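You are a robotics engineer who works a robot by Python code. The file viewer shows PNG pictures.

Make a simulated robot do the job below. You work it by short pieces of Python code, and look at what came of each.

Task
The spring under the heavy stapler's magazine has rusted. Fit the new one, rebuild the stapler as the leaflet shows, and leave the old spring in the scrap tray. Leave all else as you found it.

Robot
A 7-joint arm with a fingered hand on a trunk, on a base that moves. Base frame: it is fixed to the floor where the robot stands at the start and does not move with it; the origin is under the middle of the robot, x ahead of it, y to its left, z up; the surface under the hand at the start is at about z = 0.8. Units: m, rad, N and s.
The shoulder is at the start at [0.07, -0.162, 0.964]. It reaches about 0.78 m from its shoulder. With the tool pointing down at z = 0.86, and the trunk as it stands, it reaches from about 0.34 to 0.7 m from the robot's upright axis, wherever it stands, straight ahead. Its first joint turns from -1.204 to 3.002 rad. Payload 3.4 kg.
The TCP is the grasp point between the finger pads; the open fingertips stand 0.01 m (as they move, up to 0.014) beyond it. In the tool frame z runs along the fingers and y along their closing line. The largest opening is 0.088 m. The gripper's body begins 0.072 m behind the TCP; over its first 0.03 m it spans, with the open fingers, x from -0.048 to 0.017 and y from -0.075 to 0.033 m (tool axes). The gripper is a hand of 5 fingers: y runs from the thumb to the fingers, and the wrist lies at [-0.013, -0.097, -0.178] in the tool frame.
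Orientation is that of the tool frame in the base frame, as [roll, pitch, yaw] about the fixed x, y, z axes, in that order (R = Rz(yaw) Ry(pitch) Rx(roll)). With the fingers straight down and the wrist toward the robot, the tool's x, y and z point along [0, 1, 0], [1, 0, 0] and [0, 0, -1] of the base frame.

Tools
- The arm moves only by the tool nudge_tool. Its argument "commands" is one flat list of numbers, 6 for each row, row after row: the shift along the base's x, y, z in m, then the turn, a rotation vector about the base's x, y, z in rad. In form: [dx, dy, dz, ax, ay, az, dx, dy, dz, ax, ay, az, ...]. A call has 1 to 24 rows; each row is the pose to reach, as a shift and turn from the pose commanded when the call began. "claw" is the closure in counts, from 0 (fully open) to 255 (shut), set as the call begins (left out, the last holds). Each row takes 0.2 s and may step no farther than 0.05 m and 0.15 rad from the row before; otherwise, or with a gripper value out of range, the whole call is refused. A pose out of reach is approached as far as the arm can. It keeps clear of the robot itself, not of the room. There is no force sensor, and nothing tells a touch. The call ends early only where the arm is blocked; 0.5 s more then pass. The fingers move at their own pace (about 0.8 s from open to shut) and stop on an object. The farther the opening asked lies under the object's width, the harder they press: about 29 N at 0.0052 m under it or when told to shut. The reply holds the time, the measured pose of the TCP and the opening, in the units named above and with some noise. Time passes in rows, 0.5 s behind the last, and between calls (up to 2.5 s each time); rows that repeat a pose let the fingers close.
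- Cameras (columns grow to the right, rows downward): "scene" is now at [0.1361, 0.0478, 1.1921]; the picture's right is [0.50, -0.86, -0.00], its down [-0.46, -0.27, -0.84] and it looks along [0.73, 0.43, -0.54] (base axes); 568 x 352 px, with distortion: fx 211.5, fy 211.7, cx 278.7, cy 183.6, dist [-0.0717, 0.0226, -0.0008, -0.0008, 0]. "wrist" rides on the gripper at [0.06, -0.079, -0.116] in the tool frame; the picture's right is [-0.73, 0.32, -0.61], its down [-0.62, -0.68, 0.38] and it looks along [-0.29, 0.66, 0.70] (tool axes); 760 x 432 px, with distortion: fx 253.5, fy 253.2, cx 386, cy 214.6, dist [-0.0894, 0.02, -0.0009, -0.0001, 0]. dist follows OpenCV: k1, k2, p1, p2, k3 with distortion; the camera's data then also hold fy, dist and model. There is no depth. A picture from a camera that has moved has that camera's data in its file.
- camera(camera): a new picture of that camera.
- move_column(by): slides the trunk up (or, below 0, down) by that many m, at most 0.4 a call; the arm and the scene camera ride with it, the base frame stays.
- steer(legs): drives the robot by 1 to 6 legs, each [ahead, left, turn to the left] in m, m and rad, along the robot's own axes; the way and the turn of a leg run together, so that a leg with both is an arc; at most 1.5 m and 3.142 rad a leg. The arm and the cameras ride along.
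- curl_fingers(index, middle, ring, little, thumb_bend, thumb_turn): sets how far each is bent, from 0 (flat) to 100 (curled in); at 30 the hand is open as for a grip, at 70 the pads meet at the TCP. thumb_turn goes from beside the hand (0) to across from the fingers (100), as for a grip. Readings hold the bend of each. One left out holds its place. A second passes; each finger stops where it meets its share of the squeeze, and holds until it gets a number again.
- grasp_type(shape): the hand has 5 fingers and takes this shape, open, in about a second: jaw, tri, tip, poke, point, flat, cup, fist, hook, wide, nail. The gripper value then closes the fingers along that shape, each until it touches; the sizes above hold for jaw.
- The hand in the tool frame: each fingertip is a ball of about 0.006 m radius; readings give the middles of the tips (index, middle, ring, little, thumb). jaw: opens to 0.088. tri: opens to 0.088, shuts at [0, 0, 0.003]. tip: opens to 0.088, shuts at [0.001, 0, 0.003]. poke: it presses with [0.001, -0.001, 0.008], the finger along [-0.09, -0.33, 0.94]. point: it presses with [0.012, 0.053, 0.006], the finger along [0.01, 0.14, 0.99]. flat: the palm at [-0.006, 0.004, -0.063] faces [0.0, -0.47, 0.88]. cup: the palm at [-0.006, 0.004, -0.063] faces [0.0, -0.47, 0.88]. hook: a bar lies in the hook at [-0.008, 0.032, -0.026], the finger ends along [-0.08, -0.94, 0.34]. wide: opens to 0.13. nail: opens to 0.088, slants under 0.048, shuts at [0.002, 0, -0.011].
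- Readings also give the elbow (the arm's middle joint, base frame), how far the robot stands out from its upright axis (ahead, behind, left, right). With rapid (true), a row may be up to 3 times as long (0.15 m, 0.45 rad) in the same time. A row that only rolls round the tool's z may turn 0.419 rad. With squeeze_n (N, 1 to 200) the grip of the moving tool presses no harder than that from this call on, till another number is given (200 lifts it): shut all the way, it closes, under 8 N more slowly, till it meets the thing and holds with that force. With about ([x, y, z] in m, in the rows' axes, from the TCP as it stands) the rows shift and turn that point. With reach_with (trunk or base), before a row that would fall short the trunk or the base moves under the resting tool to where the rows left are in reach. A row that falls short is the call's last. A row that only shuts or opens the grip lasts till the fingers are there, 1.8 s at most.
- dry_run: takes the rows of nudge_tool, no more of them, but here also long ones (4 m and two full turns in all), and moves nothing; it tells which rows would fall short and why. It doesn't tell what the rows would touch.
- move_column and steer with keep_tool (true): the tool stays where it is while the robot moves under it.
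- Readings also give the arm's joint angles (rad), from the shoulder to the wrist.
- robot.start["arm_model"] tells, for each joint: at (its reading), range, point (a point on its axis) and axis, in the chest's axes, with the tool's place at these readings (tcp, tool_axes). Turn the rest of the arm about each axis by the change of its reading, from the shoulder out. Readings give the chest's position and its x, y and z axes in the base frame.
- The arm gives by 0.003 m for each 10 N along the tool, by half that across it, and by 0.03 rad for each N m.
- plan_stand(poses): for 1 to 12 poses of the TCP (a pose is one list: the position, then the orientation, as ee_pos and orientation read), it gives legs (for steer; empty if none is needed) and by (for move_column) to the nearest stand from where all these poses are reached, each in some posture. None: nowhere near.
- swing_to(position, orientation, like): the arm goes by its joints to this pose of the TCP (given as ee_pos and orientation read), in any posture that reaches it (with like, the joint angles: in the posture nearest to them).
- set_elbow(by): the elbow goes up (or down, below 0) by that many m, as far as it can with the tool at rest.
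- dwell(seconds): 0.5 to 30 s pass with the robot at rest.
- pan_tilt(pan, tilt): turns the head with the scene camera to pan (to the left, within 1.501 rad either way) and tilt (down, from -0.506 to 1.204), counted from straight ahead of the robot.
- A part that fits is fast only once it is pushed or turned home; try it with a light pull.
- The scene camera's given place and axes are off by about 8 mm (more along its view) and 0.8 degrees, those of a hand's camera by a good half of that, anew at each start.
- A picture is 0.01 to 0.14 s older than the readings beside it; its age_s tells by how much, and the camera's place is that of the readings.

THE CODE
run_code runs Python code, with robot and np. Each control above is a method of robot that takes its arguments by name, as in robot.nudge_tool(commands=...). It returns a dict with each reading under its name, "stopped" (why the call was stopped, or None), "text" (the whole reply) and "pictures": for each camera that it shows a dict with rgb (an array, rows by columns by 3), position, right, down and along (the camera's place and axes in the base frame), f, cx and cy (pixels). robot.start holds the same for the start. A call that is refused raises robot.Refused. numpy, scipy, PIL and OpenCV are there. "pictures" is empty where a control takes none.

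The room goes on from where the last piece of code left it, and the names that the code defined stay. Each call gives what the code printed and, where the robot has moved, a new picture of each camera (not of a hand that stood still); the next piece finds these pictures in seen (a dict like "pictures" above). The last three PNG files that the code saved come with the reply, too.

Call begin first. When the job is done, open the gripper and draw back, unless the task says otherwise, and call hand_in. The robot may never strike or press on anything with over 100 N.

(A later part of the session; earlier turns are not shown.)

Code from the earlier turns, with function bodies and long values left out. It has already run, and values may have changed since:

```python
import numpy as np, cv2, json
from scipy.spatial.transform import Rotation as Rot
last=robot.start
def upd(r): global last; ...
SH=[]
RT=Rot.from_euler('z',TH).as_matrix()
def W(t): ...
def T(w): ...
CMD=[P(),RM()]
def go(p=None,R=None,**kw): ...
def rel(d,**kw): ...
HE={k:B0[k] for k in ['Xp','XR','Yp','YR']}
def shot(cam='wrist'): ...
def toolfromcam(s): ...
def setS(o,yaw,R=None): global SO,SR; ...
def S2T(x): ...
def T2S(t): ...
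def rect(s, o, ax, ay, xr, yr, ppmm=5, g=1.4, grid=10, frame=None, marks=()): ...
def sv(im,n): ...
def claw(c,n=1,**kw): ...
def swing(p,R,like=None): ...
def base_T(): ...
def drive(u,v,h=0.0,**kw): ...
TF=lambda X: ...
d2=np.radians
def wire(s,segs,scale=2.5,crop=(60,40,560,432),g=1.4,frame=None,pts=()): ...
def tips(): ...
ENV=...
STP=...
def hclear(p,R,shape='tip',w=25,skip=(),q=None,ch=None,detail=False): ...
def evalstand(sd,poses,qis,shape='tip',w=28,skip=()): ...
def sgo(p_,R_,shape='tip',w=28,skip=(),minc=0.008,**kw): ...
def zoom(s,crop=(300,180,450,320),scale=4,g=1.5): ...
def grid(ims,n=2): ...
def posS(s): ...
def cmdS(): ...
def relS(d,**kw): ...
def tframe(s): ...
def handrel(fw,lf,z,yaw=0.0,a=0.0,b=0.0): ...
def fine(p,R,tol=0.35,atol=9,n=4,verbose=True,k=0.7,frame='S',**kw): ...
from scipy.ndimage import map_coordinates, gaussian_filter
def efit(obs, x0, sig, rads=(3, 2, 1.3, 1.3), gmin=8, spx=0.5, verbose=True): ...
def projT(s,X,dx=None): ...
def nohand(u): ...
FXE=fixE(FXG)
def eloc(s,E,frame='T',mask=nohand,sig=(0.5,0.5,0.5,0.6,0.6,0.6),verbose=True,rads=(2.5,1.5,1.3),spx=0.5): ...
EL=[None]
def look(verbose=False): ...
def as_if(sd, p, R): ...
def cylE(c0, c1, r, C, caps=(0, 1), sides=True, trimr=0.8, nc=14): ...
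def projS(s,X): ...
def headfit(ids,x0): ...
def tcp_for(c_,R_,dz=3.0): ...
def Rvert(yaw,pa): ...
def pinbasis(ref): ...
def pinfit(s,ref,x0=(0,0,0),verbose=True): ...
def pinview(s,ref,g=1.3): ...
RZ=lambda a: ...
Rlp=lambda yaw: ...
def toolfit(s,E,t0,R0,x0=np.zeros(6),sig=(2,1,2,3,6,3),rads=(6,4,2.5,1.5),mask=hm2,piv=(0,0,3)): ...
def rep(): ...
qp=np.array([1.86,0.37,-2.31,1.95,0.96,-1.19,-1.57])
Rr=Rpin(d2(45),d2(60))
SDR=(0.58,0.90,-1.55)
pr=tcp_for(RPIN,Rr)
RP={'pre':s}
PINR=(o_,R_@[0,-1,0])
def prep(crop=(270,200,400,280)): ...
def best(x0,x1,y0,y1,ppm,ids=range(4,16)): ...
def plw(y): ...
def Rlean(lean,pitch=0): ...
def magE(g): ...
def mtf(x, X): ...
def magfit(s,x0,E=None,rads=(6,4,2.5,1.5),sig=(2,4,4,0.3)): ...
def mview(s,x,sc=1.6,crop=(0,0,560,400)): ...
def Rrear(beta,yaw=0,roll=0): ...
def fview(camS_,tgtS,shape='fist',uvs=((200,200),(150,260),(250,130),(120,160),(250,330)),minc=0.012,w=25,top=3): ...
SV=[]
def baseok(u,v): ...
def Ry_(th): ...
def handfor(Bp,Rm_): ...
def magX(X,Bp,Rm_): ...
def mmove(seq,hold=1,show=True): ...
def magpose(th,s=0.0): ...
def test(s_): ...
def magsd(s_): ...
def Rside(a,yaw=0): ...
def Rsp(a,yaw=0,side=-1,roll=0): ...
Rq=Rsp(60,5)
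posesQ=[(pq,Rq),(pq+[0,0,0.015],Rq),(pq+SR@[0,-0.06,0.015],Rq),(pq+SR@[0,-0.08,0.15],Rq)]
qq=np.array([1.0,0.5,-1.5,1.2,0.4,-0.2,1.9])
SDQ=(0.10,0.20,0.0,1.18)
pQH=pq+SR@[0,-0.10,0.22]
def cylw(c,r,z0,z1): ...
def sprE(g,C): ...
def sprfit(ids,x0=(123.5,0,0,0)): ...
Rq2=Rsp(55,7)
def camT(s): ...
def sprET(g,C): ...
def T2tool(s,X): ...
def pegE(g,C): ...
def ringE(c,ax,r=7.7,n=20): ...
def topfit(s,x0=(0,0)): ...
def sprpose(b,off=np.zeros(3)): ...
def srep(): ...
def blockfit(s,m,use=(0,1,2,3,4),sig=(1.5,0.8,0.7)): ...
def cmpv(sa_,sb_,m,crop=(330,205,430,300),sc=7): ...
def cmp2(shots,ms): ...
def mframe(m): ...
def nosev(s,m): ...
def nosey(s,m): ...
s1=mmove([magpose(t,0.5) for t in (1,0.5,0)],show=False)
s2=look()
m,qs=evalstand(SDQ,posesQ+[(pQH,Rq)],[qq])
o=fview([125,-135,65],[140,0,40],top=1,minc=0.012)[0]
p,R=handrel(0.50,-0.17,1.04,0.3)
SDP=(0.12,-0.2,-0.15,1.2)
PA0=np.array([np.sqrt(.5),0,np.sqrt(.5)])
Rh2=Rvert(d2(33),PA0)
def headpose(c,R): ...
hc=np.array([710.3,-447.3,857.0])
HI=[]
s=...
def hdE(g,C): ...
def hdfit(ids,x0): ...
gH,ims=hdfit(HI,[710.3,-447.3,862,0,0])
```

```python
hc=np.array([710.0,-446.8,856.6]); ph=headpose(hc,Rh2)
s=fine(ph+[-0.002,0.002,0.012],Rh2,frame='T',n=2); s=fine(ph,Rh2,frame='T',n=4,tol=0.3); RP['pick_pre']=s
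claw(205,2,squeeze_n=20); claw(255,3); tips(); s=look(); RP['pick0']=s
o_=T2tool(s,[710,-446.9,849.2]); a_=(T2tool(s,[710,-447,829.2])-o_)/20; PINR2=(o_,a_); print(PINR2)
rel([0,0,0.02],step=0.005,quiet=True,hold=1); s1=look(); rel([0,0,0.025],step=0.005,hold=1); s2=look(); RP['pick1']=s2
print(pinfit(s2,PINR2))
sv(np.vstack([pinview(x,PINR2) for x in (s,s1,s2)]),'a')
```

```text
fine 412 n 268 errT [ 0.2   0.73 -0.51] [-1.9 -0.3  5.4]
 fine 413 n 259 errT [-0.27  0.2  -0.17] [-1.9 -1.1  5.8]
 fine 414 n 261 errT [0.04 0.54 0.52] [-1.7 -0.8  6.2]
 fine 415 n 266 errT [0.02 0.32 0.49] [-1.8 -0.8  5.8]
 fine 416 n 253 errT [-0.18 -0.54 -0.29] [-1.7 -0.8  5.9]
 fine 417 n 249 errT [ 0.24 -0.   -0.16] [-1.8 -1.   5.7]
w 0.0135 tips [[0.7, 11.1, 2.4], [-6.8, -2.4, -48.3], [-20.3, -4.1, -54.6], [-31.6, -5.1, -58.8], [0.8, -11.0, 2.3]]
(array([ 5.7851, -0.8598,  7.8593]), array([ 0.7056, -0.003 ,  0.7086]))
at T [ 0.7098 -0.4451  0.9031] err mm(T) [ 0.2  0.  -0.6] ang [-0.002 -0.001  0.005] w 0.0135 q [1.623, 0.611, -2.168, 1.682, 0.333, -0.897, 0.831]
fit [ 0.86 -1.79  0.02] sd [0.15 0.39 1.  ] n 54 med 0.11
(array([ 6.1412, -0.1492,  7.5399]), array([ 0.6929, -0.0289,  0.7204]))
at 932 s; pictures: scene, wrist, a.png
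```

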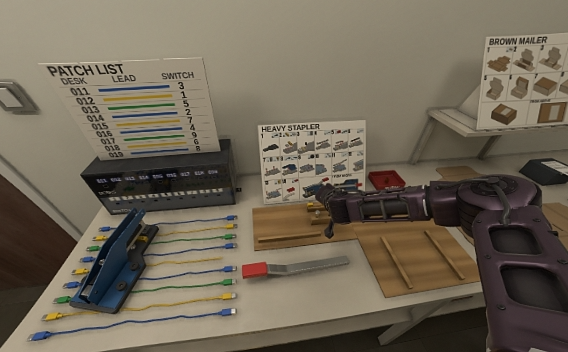

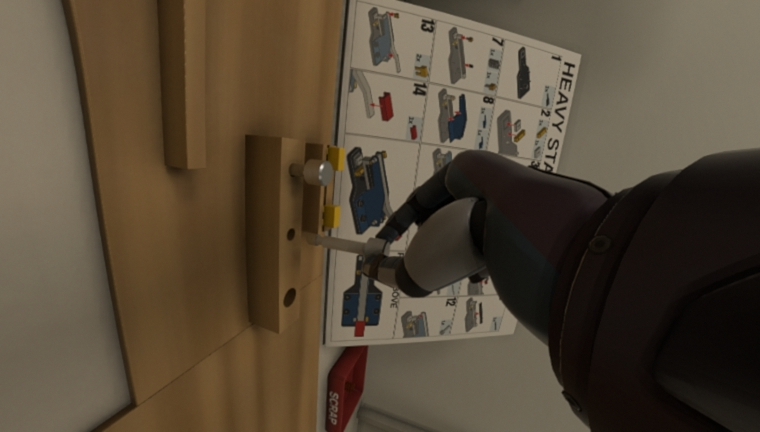

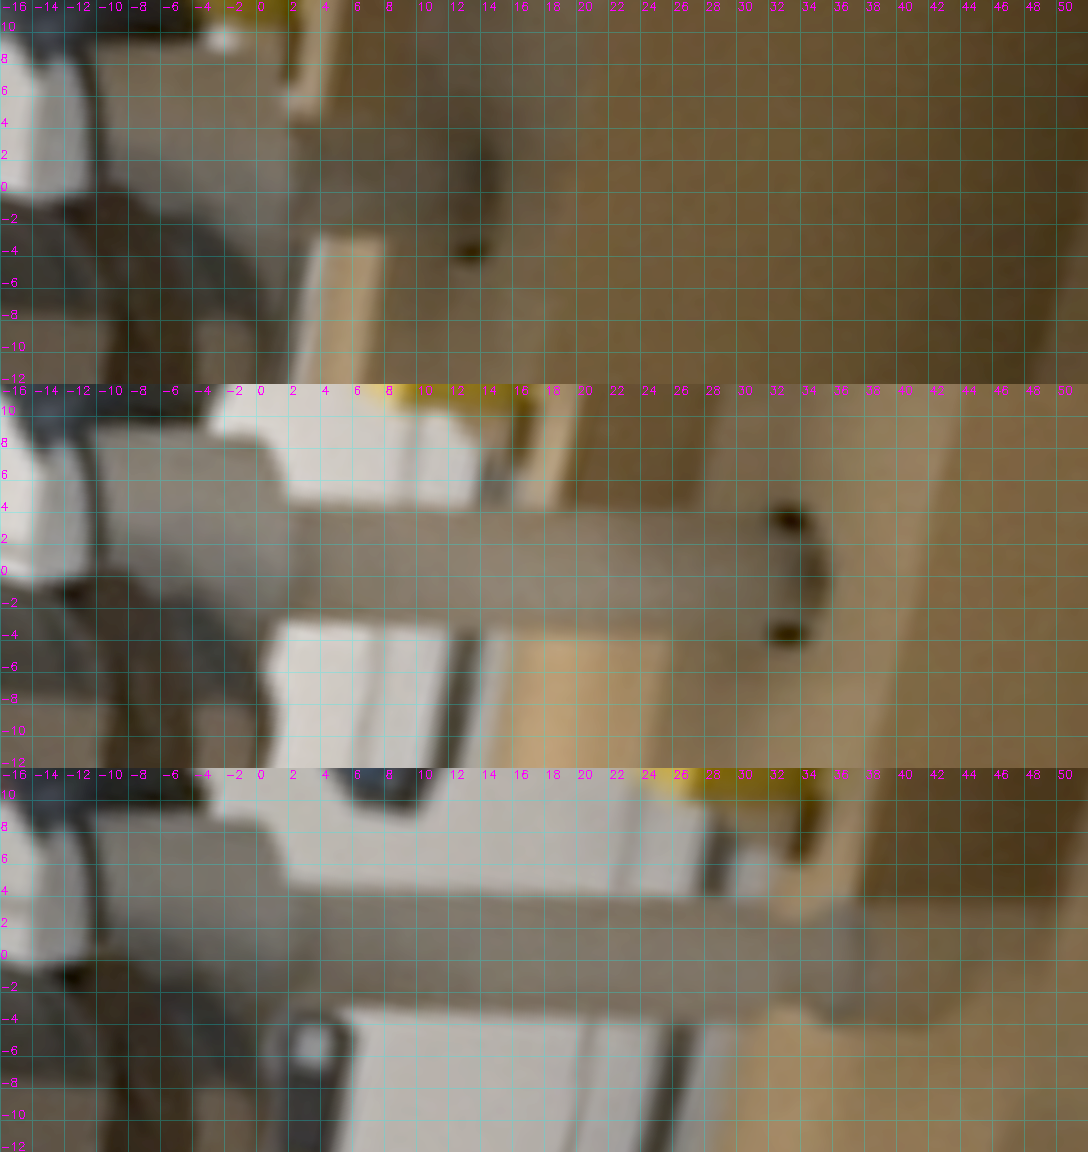

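```python
ENV.pop('pin2'); EL[0]=None
sgo(ph+[-0.08,0,0.2],Rh2,w=12)
drive(0.08,-0.2,0.0); drive(0.07,0.89,0.0)
pH=pr+SR@[0,0.06,0.20]
m,qs=evalstand(SDR+(last['chest position'][2],),[(pr,Rr),(pH,Rr)],[qp]); print(m,qs[-1].round(2))
p,R=as_if(SDR,pH,Rr); swing(p,R,like=qs[-1])
s=look(); print(pinfit(s,PINR2,(0.8,-1.8,0))); a=pinview(s,PINR2)
drive(0.07,0.89,SDR[2]); drive(*SDR); upd(robot.pan_tilt(pan=0.0,tilt=0.75))
sgo(pr+SR@[0,0.07,0.05],Rr,w=12); sgo(pr+SR@[0,0.058,0.0],Rr,w=12,minc=0.004,hold=1); s=look(); print(s['n'],posS(s).round(1))
po,pa=pinfit(s,PINR2,(0.8,-1.8,0)); print(po,pa)
sv(np.vstack([a,pinview(s,PINR2),pinview(RP['out'],PINR2),pinview(RP[12],PINR2)]),'a')
```

```text
at T [ 0.6285 -0.4468  1.058 ] err mm(T) [-1.2 -1.6 -0.7] ang [-0.002 -0.001  0.005] w 0.0135 q [2.07, 0.841, -2.143, 2.171, 0.689, -1.115, 0.644]
base [ 0.081 -0.199 -0.006] stopped None tcp [ 0.6214 -0.3789  1.0581]
base [ 0.086  0.903 -0.032] stopped None tcp [0.6179 0.7065 1.0592]
0.39801739713074413 [ 2.06  0.48 -2.15  1.95  1.16 -1.02 -2.19]
swung [0.6527 0.8351 1.0528] [ 0.1123 -1.125  -0.4607] [2.053, 0.478, -2.135, 1.95, 1.159, -1.028, -2.192] elbow [0.4053 0.6079 1.2987]
fit [ 1.11 -1.78  0.64] sd [0.14 0.4  0.39] n 58 med 0.17
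(array([6.6793, 0.0636, 7.8757]), array([ 0.6929, -0.0288,  0.7204]))
base [ 0.071  0.89  -1.526] stopped None tcp [0.0461 0.3194 1.0537]
base [ 0.579  0.897 -1.555] stopped None tcp [0.5466 0.3293 1.0529]
at T [0.5431 0.3404 0.9036] err mm(T) [-2.8  0.2  0.3] ang [ 0.001  0.001 -0.006] w 0.0124 q [1.679, 0.44, -2.21, 1.892, 0.709, -1.016, -1.943]
at T [0.5427 0.328  0.8548] err mm(T) [-0.  -0.5  1.5] ang [ 0.001  0.001 -0.004] w 0.0124 q [1.538, 0.422, -2.18, 1.751, 0.627, -0.97, -1.976]
124 [-34.   81.   55.3]
fit [ 0.38 -0.97 -0.7 ] sd [0.16 0.43 0.4 ] n 55 med 0.19
[ 5.4403 -0.5403  7.2106] [ 0.6988 -0.017   0.7151]
at 956 s; pictures: scene, wrist, a.png
```

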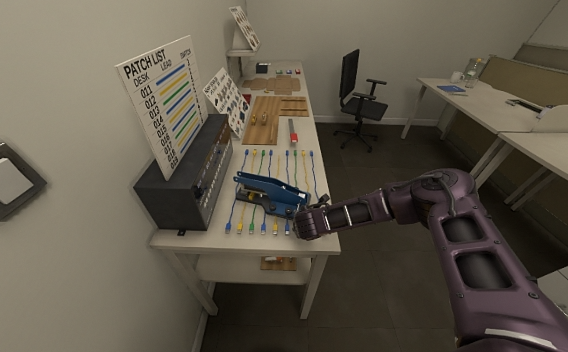

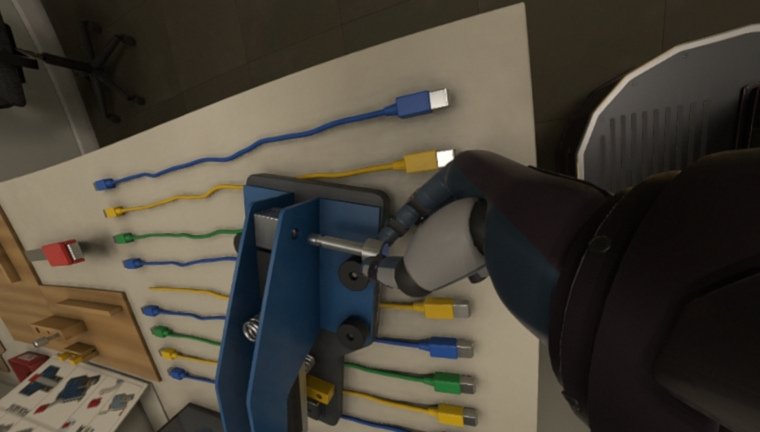

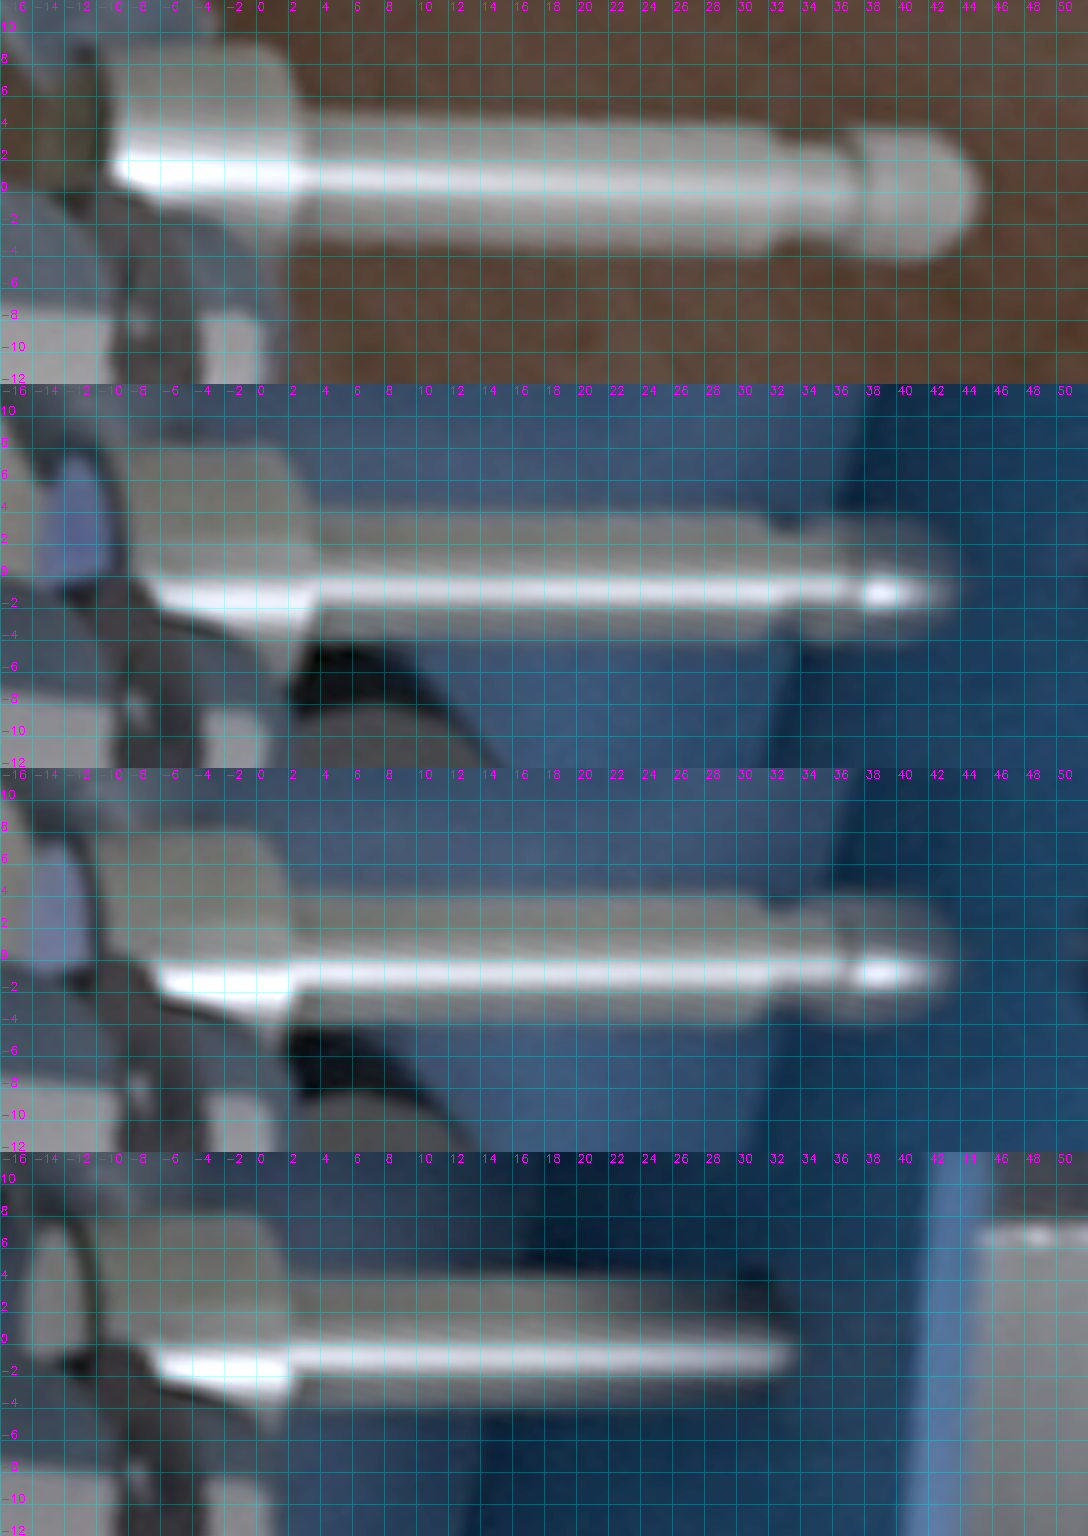

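```python
def prof(s,ref,o,ax,er):
    o0,a0,e,d=pinbasis(ref)
    im=rect(s,o,ax,e,(-16,52),er,20,grid=0,g=1.0,frame=tframe(s)).astype(float); return im.mean(0).mean(-1)
def feat(s,ref,x0=(0,0,0)):
    o,ax=pinfit(s,ref,x0,verbose=False); o0,a0,e,d=pinbasis(ref); o=o-a0*((o-o0)@a0)
    t=np.arange(-16,52,0.05)
    def edge(pf,lo,hi,sg):
        g_=np.gradient(gaussian_filter(pf,4))*sg; m=(t>lo)&(t<hi); w=np.maximum(g_[m]-0.6*g_[m].max(),0); return (w*t[m]).sum()/w.sum()
    ah=edge(prof(s,ref,o,ax,(4.8,6.2)),-1,6,-1); hl=prof(s,ref,o,ax,(-1.5,-0.5)); an=edge(prof(s,ref,o,ax,(3.1,3.7)),29,35,-1)
    m=(t>36.5)&(t<43); w=np.maximum(hl[m]-0.85*hl[m].max(),0); at=(w*t[m]).sum()/w.sum()
    return np.round([ah,an,at,an-ah,at-ah],2)
for i in (246,247,248,249,s['id']): print(i,feat(SH[i],PINR))
o0,a0,e0,d0=pinbasis(PINR); print(o0,a0,e0,d0,SR.T@Rr@d0,SR.T@Rr@e0, HE['Xp']*1000)
sv(np.vstack([pinview(SH[i],PINR) for i in (247,248,249,s['id'])]),'a')
```

```text
246 [ 1.47 29.82 42.45 28.35 40.98]
247 [ 1.48 32.06 39.58 30.59 38.1 ]
248 [ 1.6  31.78 39.04 30.18 37.44]
249 [ 1.6  31.67 39.   30.07 37.39]
422 [ 2.86 32.09 39.16 29.23 36.3 ]
[ 5.6367 -0.3572  8.4777] [0.7073 0.0009 0.7069] [ 0.3934  0.8304 -0.3946] [ 0.5873 -0.5572 -0.587 ] [-0.4405 -0.0003  0.8978] [-0.8978  0.0008 -0.4405] [  58.6661  -85.6427 -118.1139]
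at 956 s; pictures: a.png
```

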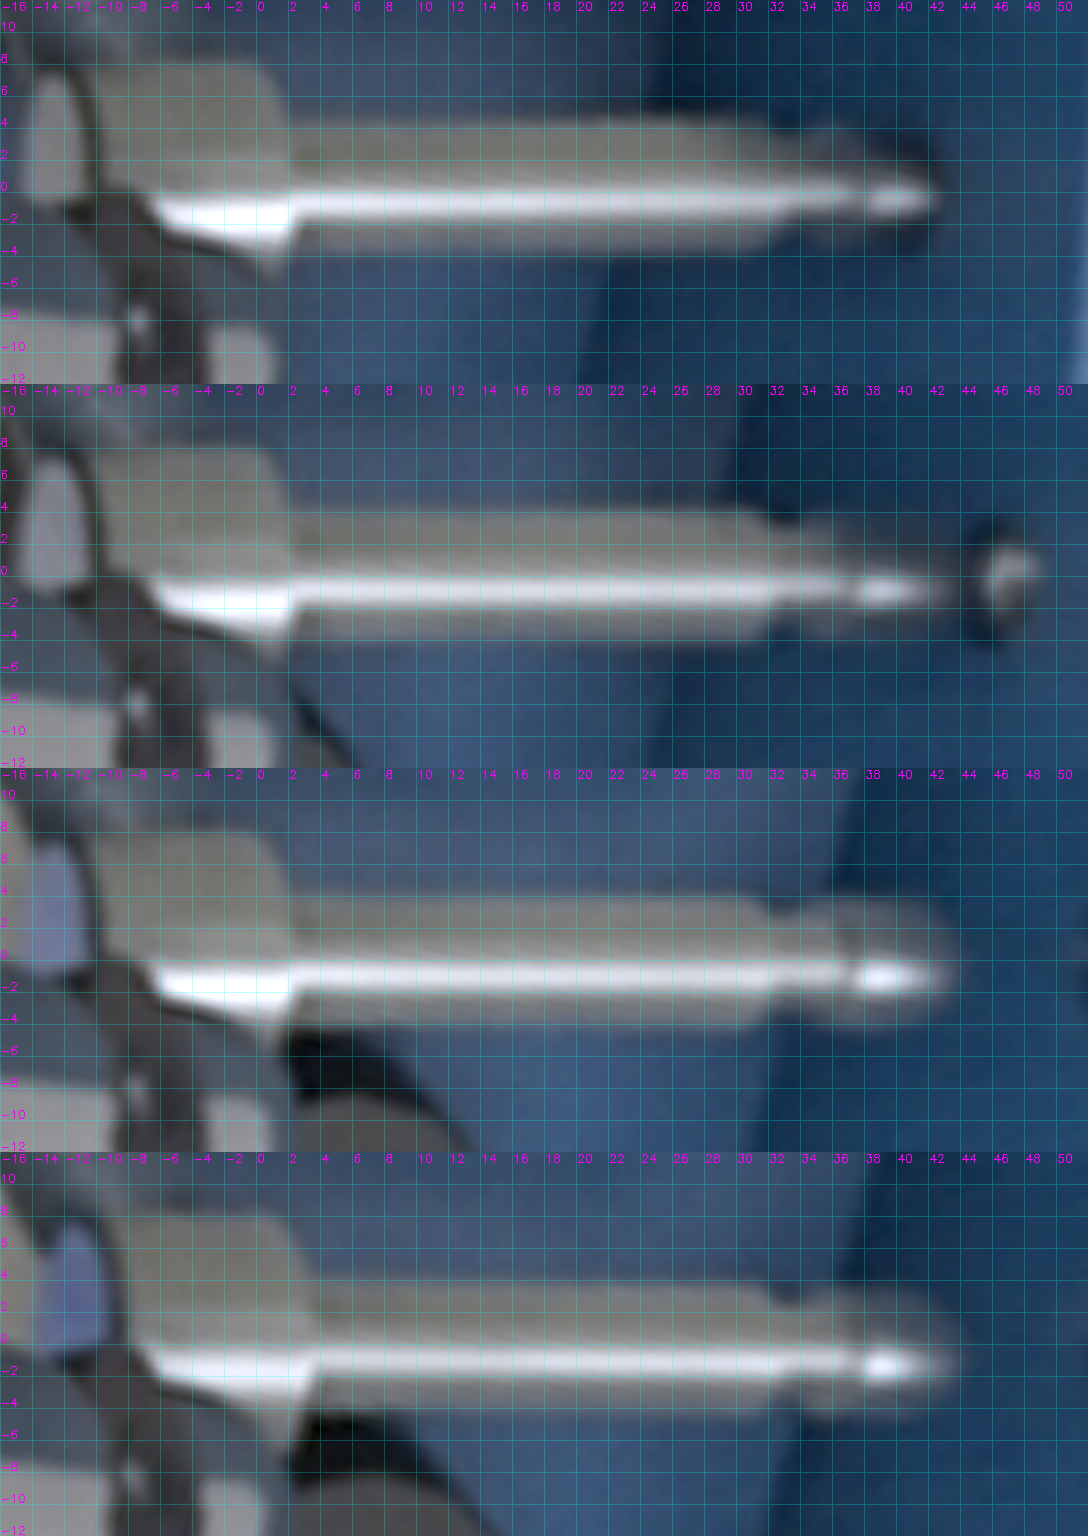

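```python
def pinfull(s,x0=(0,0,0),phi=None):
    o,ax=pinfit(s,PINR,x0,verbose=False); f=feat(s,PINR,x0); o0,a0,e,d=pinbasis(PINR); o=o-a0*((o-o0)@a0)
    ph=((30.6-f[3])/18.6+(38.1-f[4])/24.7)/2+0.005 if phi is None else phi
    c=o-ax*7.5; ax2=ax-d*ph; ax2/=np.linalg.norm(ax2); o2=c+ax2*(7.5+f[0]-1.48+3.15*ph)
    print('  feat',f,'phi',np.degrees(ph).round(1),'etilt',np.degrees(ax@e).round(1)); return o2,ax2
def holeE(g,y=14.6): 
    a_=np.linspace(0,2*np.pi,15); Pp=np.c_[g[0]+g[2]*np.cos(a_),np.full(15,y),g[1]+g[2]*np.sin(a_)]; return np.array([[Pp[i],Pp[i+1]] for i in range(14)])
gh=efit([(SH[i],(lambda s:lambda g:projS(s,holeE(g).reshape(-1,3)).reshape(-1,2,2))(SH[i]),None) for i in (248,249,422)],[-32.3,52.2,4.5],[0.8,0.8,0.2],rads=(1.5,1.2,1),gmin=4)
g_,_=headfit([226,228,235,229,232,230],[-32.3,52.2,27,8])
def Ralign(R0,ax):
    d=R0@ax; t=SR@[0,-1,0]; v=np.cross(d,t); return Rot.from_rotvec(v/max(np.linalg.norm(v),1e-9)*np.arcsin(np.linalg.norm(v))).as_matrix()@R0
po,pa=pinfull(SH[422],(0,-1,0)); Ri=Ralign(Rr,pa)
HR=np.array([-32.3,14.6,52.3])
def pinat(tipS,R_): return S2T(tipS)-R_@(po+pa*44.3)/1000
print(hclear(pinat(HR+[0,-44,0],Ri),Ri,'tip',12,detail=True),hclear(pinat(HR+[0,3,0],Ri),Ri,'tip',12,detail=True))
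s=fine(pinat(HR+[0,7,0],Ri),Ri,n=2); po,pa=pinfull(s,(0,-1,0)); print(T2S(tframe(s)(po+pa*44.3)).round(1),(SR.T@T(toolfromcam(s)[1]@pa)).round(3))
sv(wire(s,list(holeE(gh)),8,(280,210,400,280),g=2.0,pts=[T2S(tframe(s)(po+pa*44.3))]),'a')
```

```text
fit [-31.42  52.64   4.31] sd [0.15 0.18 0.1 ] n 42 med 0.2
fit [-32.02  52.7   28.18   8.13] sd [0.34 0.65 0.41 0.07] n 140 med 0.2
  feat [ 2.82 32.1  39.15 29.29 36.34] phi 4.3 etilt -1.0
{'plL': np.float64(3.4), 'mag': np.float64(7.0), 'base': np.float64(7.3), 'plugs': np.float64(13.7)} {'base': np.float64(12.9), 'plugs': np.float64(13.7), 'nuts': np.float64(23.6), 'table': np.float64(25.7)}
 fine 423 n 124 errS [ 0.4  -1.04  2.32] [ 6.  -1.3  1.1]
 fine 424 n 115 errS [-0.1   0.85  0.01] [ 6.1 -1.5  1.2]
  feat [ 2.79 32.06 39.39 29.27 36.59] phi 4.1 etilt -0.9
[-32.5  22.5  52.2] [-0.002 -1.    -0.003]
at 957 s; pictures: scene, wrist, a.png
```

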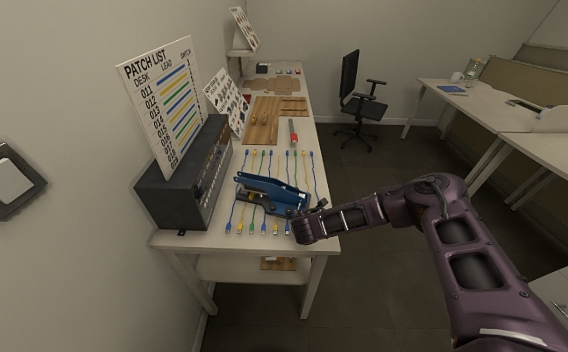

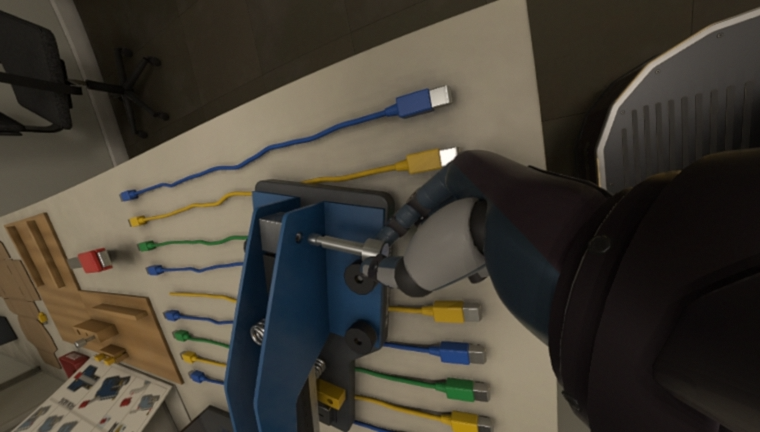

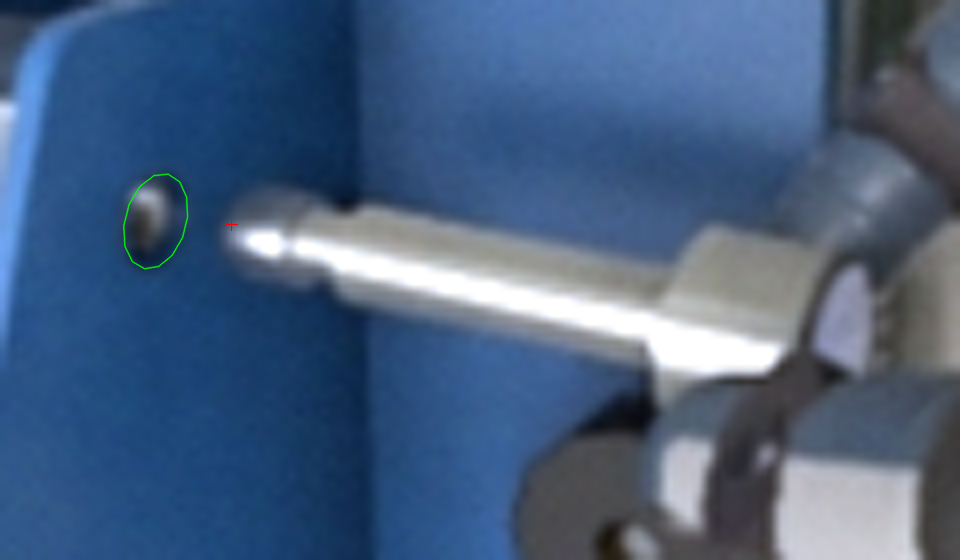

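```python
HR=np.array([-31.8,14.6,52.7])
s=fine(pinat(HR+[0,2,0],Ri),Ri,n=3,tol=0.4); ims=[]
def irep(crop=(280,205,410,285)):
    s=look(); o,ax=pinfit(s,PINR,(0,-1,0),verbose=False); f=feat(s,PINR,(0,-1,0))
    print(s['id'],'tip',T2S(tframe(s)(po+pa*44.3)).round(1),'cmd',T2S(T(CMD[0]+CMD[1]@(po+pa*44.3)/1000)).round(1),'ah',f[0],'an-ah',f[3],'etilt',np.degrees(ax@e0).round(1),(np.array(last['fingertips'])[[0,4]]*1000).round(1).tolist())
    ims.append(zoom(s,crop,5,2.0)); return s
for dy in (2.5,2.5,2.5,3):
    relS([0,-dy,0],step=0.0015,hold=1,quiet=True); irep()
sv(grid(ims,2),'a')
```

```text
fine 425 n 122 errS [-1.14  0.52 -0.03] [ 6.5 -2.   1.7]
 fine 426 n 121 errS [ 0.06  0.31 -0.59] [ 5.9 -1.6  1.7]
 fine 427 n 112 errS [-1.08 -0.15 -0.44] [ 6.2 -1.7  1.3]
428 tip [-33.3  14.8  51. ] cmd [-31.8  14.1  52.7] ah 1.51 an-ah 28.44 etilt -2.1 [[0.6, 10.0, 3.0], [-2.2, -11.0, 0.6]]
429 tip [-32.1  11.8  51.5] cmd [-31.8  11.6  52.7] ah 3.12 an-ah 28.98 etilt -1.4 [[0.6, 10.0, 3.0], [1.5, -11.0, 2.4]]
430 tip [-32.4  10.1  51.5] cmd [-31.8   9.1  52.7] ah 3.16 an-ah 28.9 etilt -1.8 [[0.6, 10.0, 3.0], [1.5, -11.0, 2.4]]
431 tip [-32.6   6.6  50.9] cmd [-31.8   6.1  52.7] ah 2.78 an-ah 28.99 etilt -1.8 [[0.6, 10.0, 3.0], [1.3, -10.8, 2.3]]
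at 961 s; pictures: scene, wrist, a.png
```

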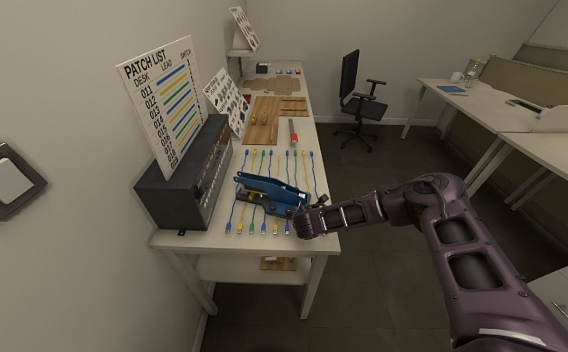

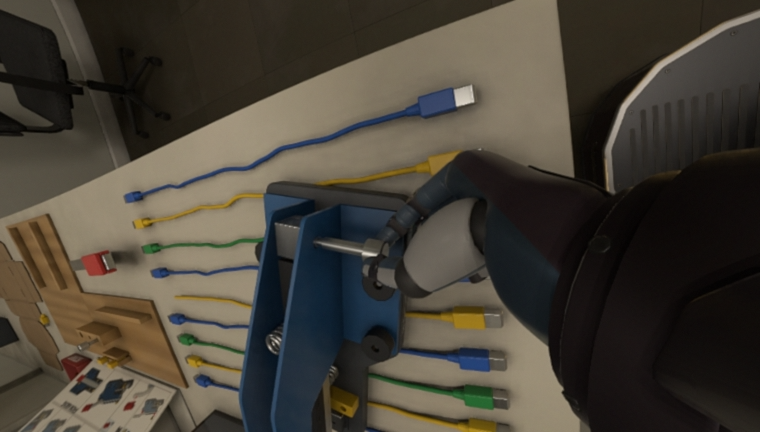

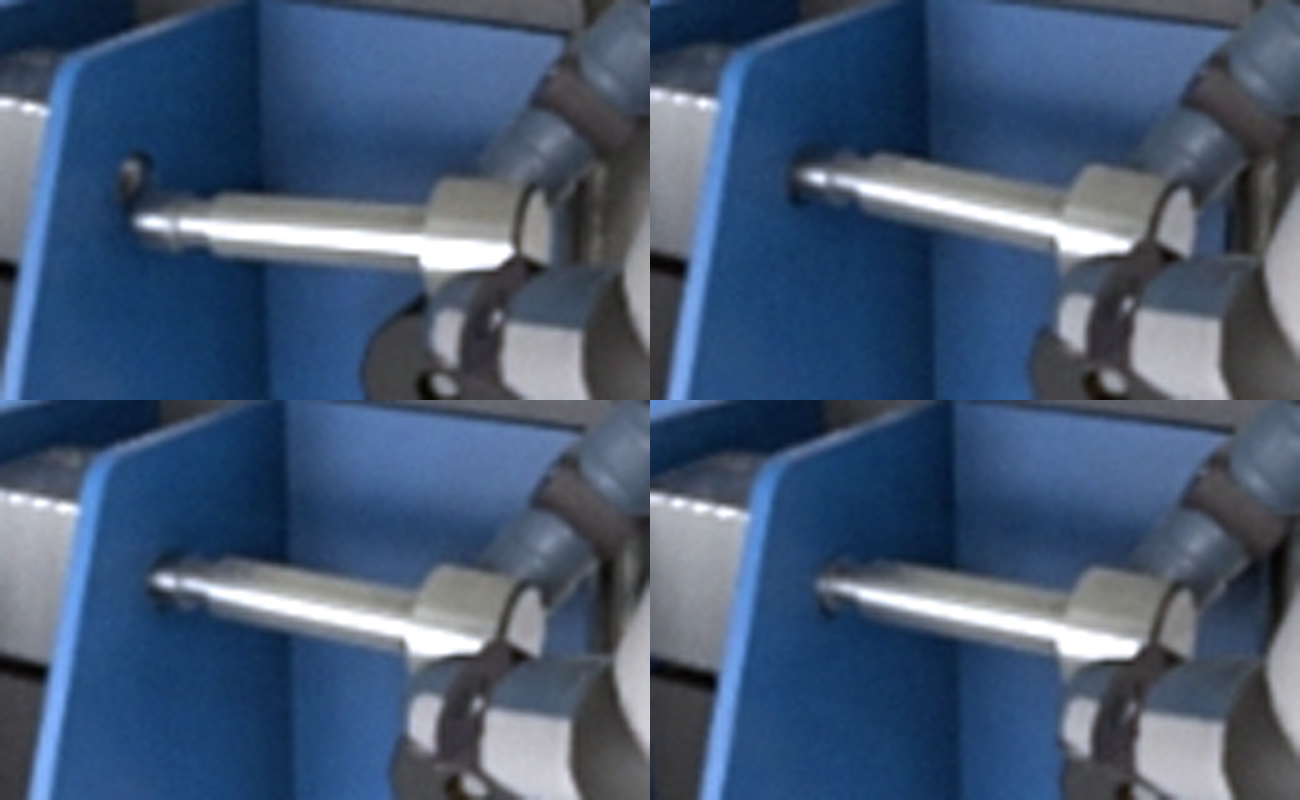

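```python
CMD[0]=CMD[0]+W(SR@np.array([-0.4,0,-1.2]))/1000; ims=[]
for y in (2,-3,-8,-12):
    go(pinat(HR+[0,y-14.6,0],Ri),Ri,step=0.002,hold=1,quiet=True); irep()
sv(grid(ims,2),'a')
```

```text
432 tip [-32.2   2.5  53.5] cmd [-31.8   2.   52.7] ah 2.84 an-ah 28.06 etilt -1.5 [[0.6, 10.0, 3.0], [1.3, -10.8, 2.3]]
433 tip [-32.1  -3.3  52.7] cmd [-31.8  -3.   52.7] ah 2.8 an-ah 31.98 etilt -1.1 [[0.6, 10.0, 3.0], [1.3, -10.8, 2.3]]
434 tip [-32.1  -7.6  52.5] cmd [-31.8  -8.   52.7] ah 2.75 an-ah 31.99 etilt -0.9 [[0.6, 10.0, 3.0], [1.3, -10.8, 2.3]]
435 tip [-32.5 -11.8  53. ] cmd [-31.8 -12.   52.7] ah 2.9 an-ah 26.99 etilt -1.1 [[0.6, 10.0, 3.0], [1.3, -10.8, 2.3]]
at 965 s; pictures: scene, wrist, a.png
```

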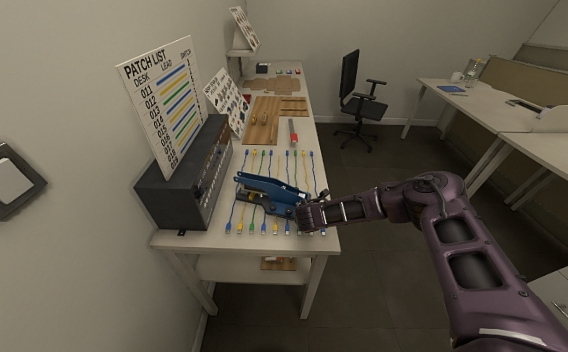

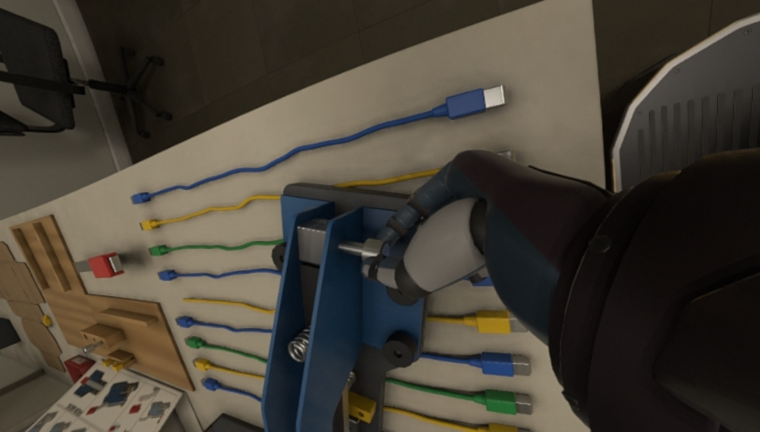

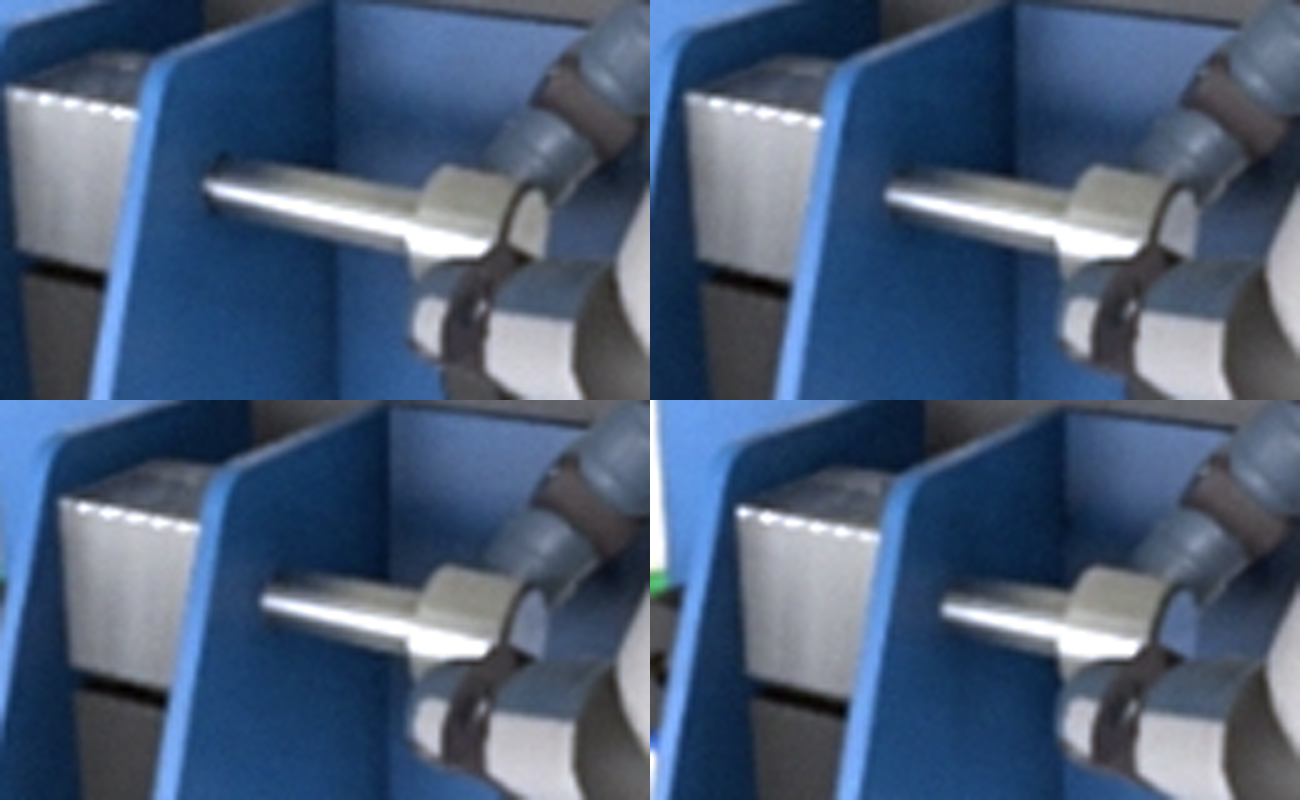

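```python
ims=[]
for y in (-16,-21,-26,-29.5,-31.5):
    go(pinat(HR+[0,y-14.6,0],Ri),Ri,step=0.002,hold=1,quiet=True); s=irep()
    if T2S(tframe(s)(po+pa*44.3))[1]-y>3: break
sv(grid(ims,3),'a')
```

```text
436 tip [-32.4 -16.   52.4] cmd [-31.8 -16.   52.7] ah 2.94 an-ah 26.85 etilt -1.4 [[0.6, 10.0, 3.0], [1.3, -10.8, 2.3]]
437 tip [-31.8 -20.3  51.8] cmd [-31.8 -21.   52.7] ah 2.81 an-ah 30.32 etilt -0.8 [[0.6, 10.0, 3.0], [1.3, -10.8, 2.3]]
438 tip [-31.7 -25.3  52.3] cmd [-31.8 -26.   52.7] ah 2.72 an-ah 31.81 etilt -0.1 [[0.6, 10.0, 3.0], [1.3, -10.8, 2.3]]
439 tip [-32.2 -29.1  52.8] cmd [-31.8 -29.5  52.7] ah 2.54 an-ah 30.38 etilt -0.3 [[0.6, 10.0, 3.0], [1.3, -10.8, 2.3]]
440 tip [-31.9 -30.9  52.8] cmd [-31.8 -31.5  52.7] ah 1.9 an-ah 32.54 etilt -1.0 [[0.6, 10.0, 3.0], [0.1, -10.0, 2.4]]
at 969 s; pictures: scene, wrist, a.png
```

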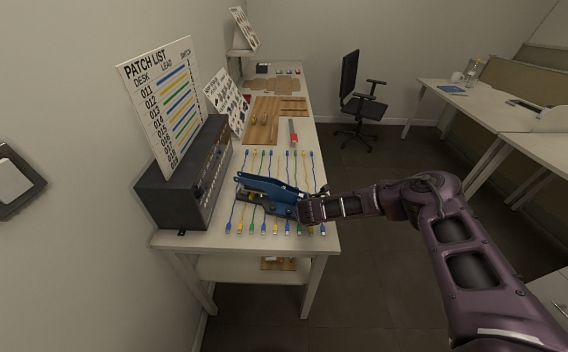

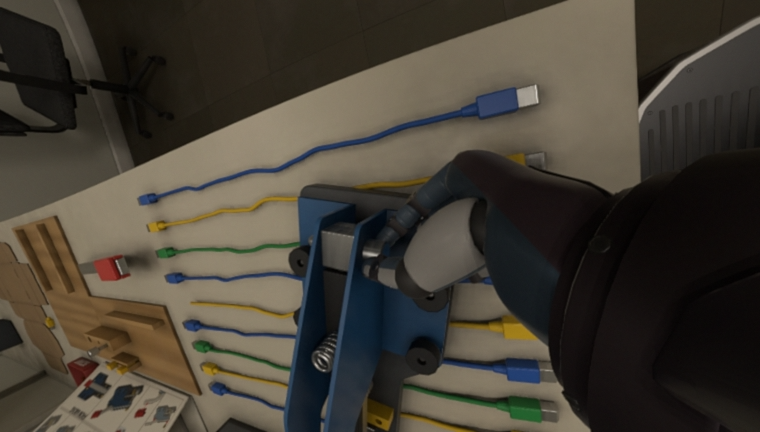

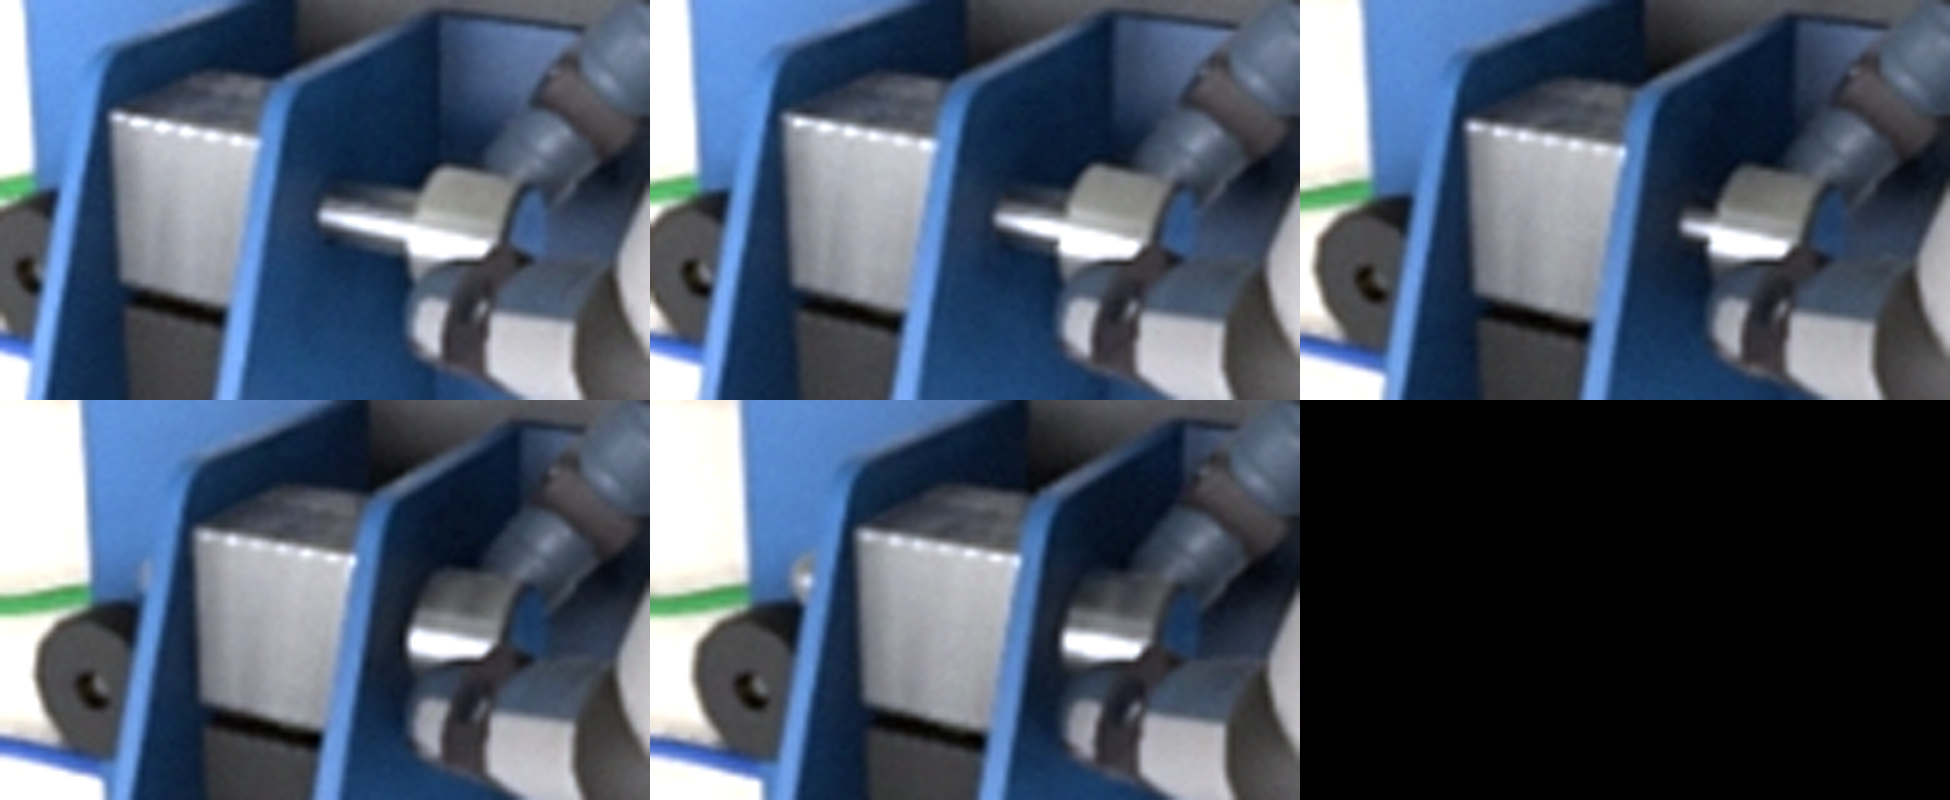

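```python
import inspect
print(posS(), cmdS())
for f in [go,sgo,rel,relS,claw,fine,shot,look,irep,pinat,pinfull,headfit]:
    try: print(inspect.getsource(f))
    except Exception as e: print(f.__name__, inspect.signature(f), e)
print(last.keys())
```

```text
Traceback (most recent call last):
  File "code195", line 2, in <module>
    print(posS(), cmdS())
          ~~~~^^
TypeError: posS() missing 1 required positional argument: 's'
at 969 s; pictures: none, as the robot has not moved
```

```python
import inspect
ims=[]; s=irep(); print(RP.keys(), posS(s), cmdS(), T2S(pr), last['chest position'], base_T())
for k,v in RP.items():
    try: print(k, v['id'], posS(v).round(1))
    except Exception as e: print(k,type(v))
sv(grid([zoom(RP['g0'],(240,170,440,310),4,1.8),zoom(s,(240,170,440,310),4,1.8)]),'a')
sv(zoom(s,(0,0,760,432),1.6,1.5),'b')
```

```text
441 tip [-31.9 -30.9  52.8] cmd [-31.8 -31.5  52.7] ah 2.26 an-ah 32.08 etilt -1.0 [[0.6, 10.0, 3.0], [0.1, -10.0, 2.4]]
dict_keys(['pre', 'g0', 12, 10, 4, 9, 'out', 'held', 'parked', 'pick_pre', 'pick0', 'pick1']) [-33.3611  25.0715  53.5793] [-33.1902  24.4379  53.1694] [-34.1371  24.1213  53.2607] [0.2665, 1.0359, 1.1765] (np.float64(0.5793681299810703), np.float64(0.8973347758569471), np.float64(-1.554885911618951))
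pre 241 [-34.2  24.9  53.1]
g0 242 [-34.3  25.   52.9]
12 246 [-33.2  56.   53.8]
10 247 [-33.2  64.9  53.2]
4 248 [-33.5  70.1  52.8]
9 249 [-33.7  78.9  53.6]
out 249 [-33.7  78.9  53.6]
held 259 [ 323.8 -623.5   64.3]
parked 260 [ 323.7 -623.3   64.4]
pick_pre 417 [ 325.1 -623.3   58.6]
pick0 418 [ 325.1 -623.3   58.8]
pick1 420 [ 325.2 -622.5  103.3]
at 969 s; pictures: a.png, b.png
```

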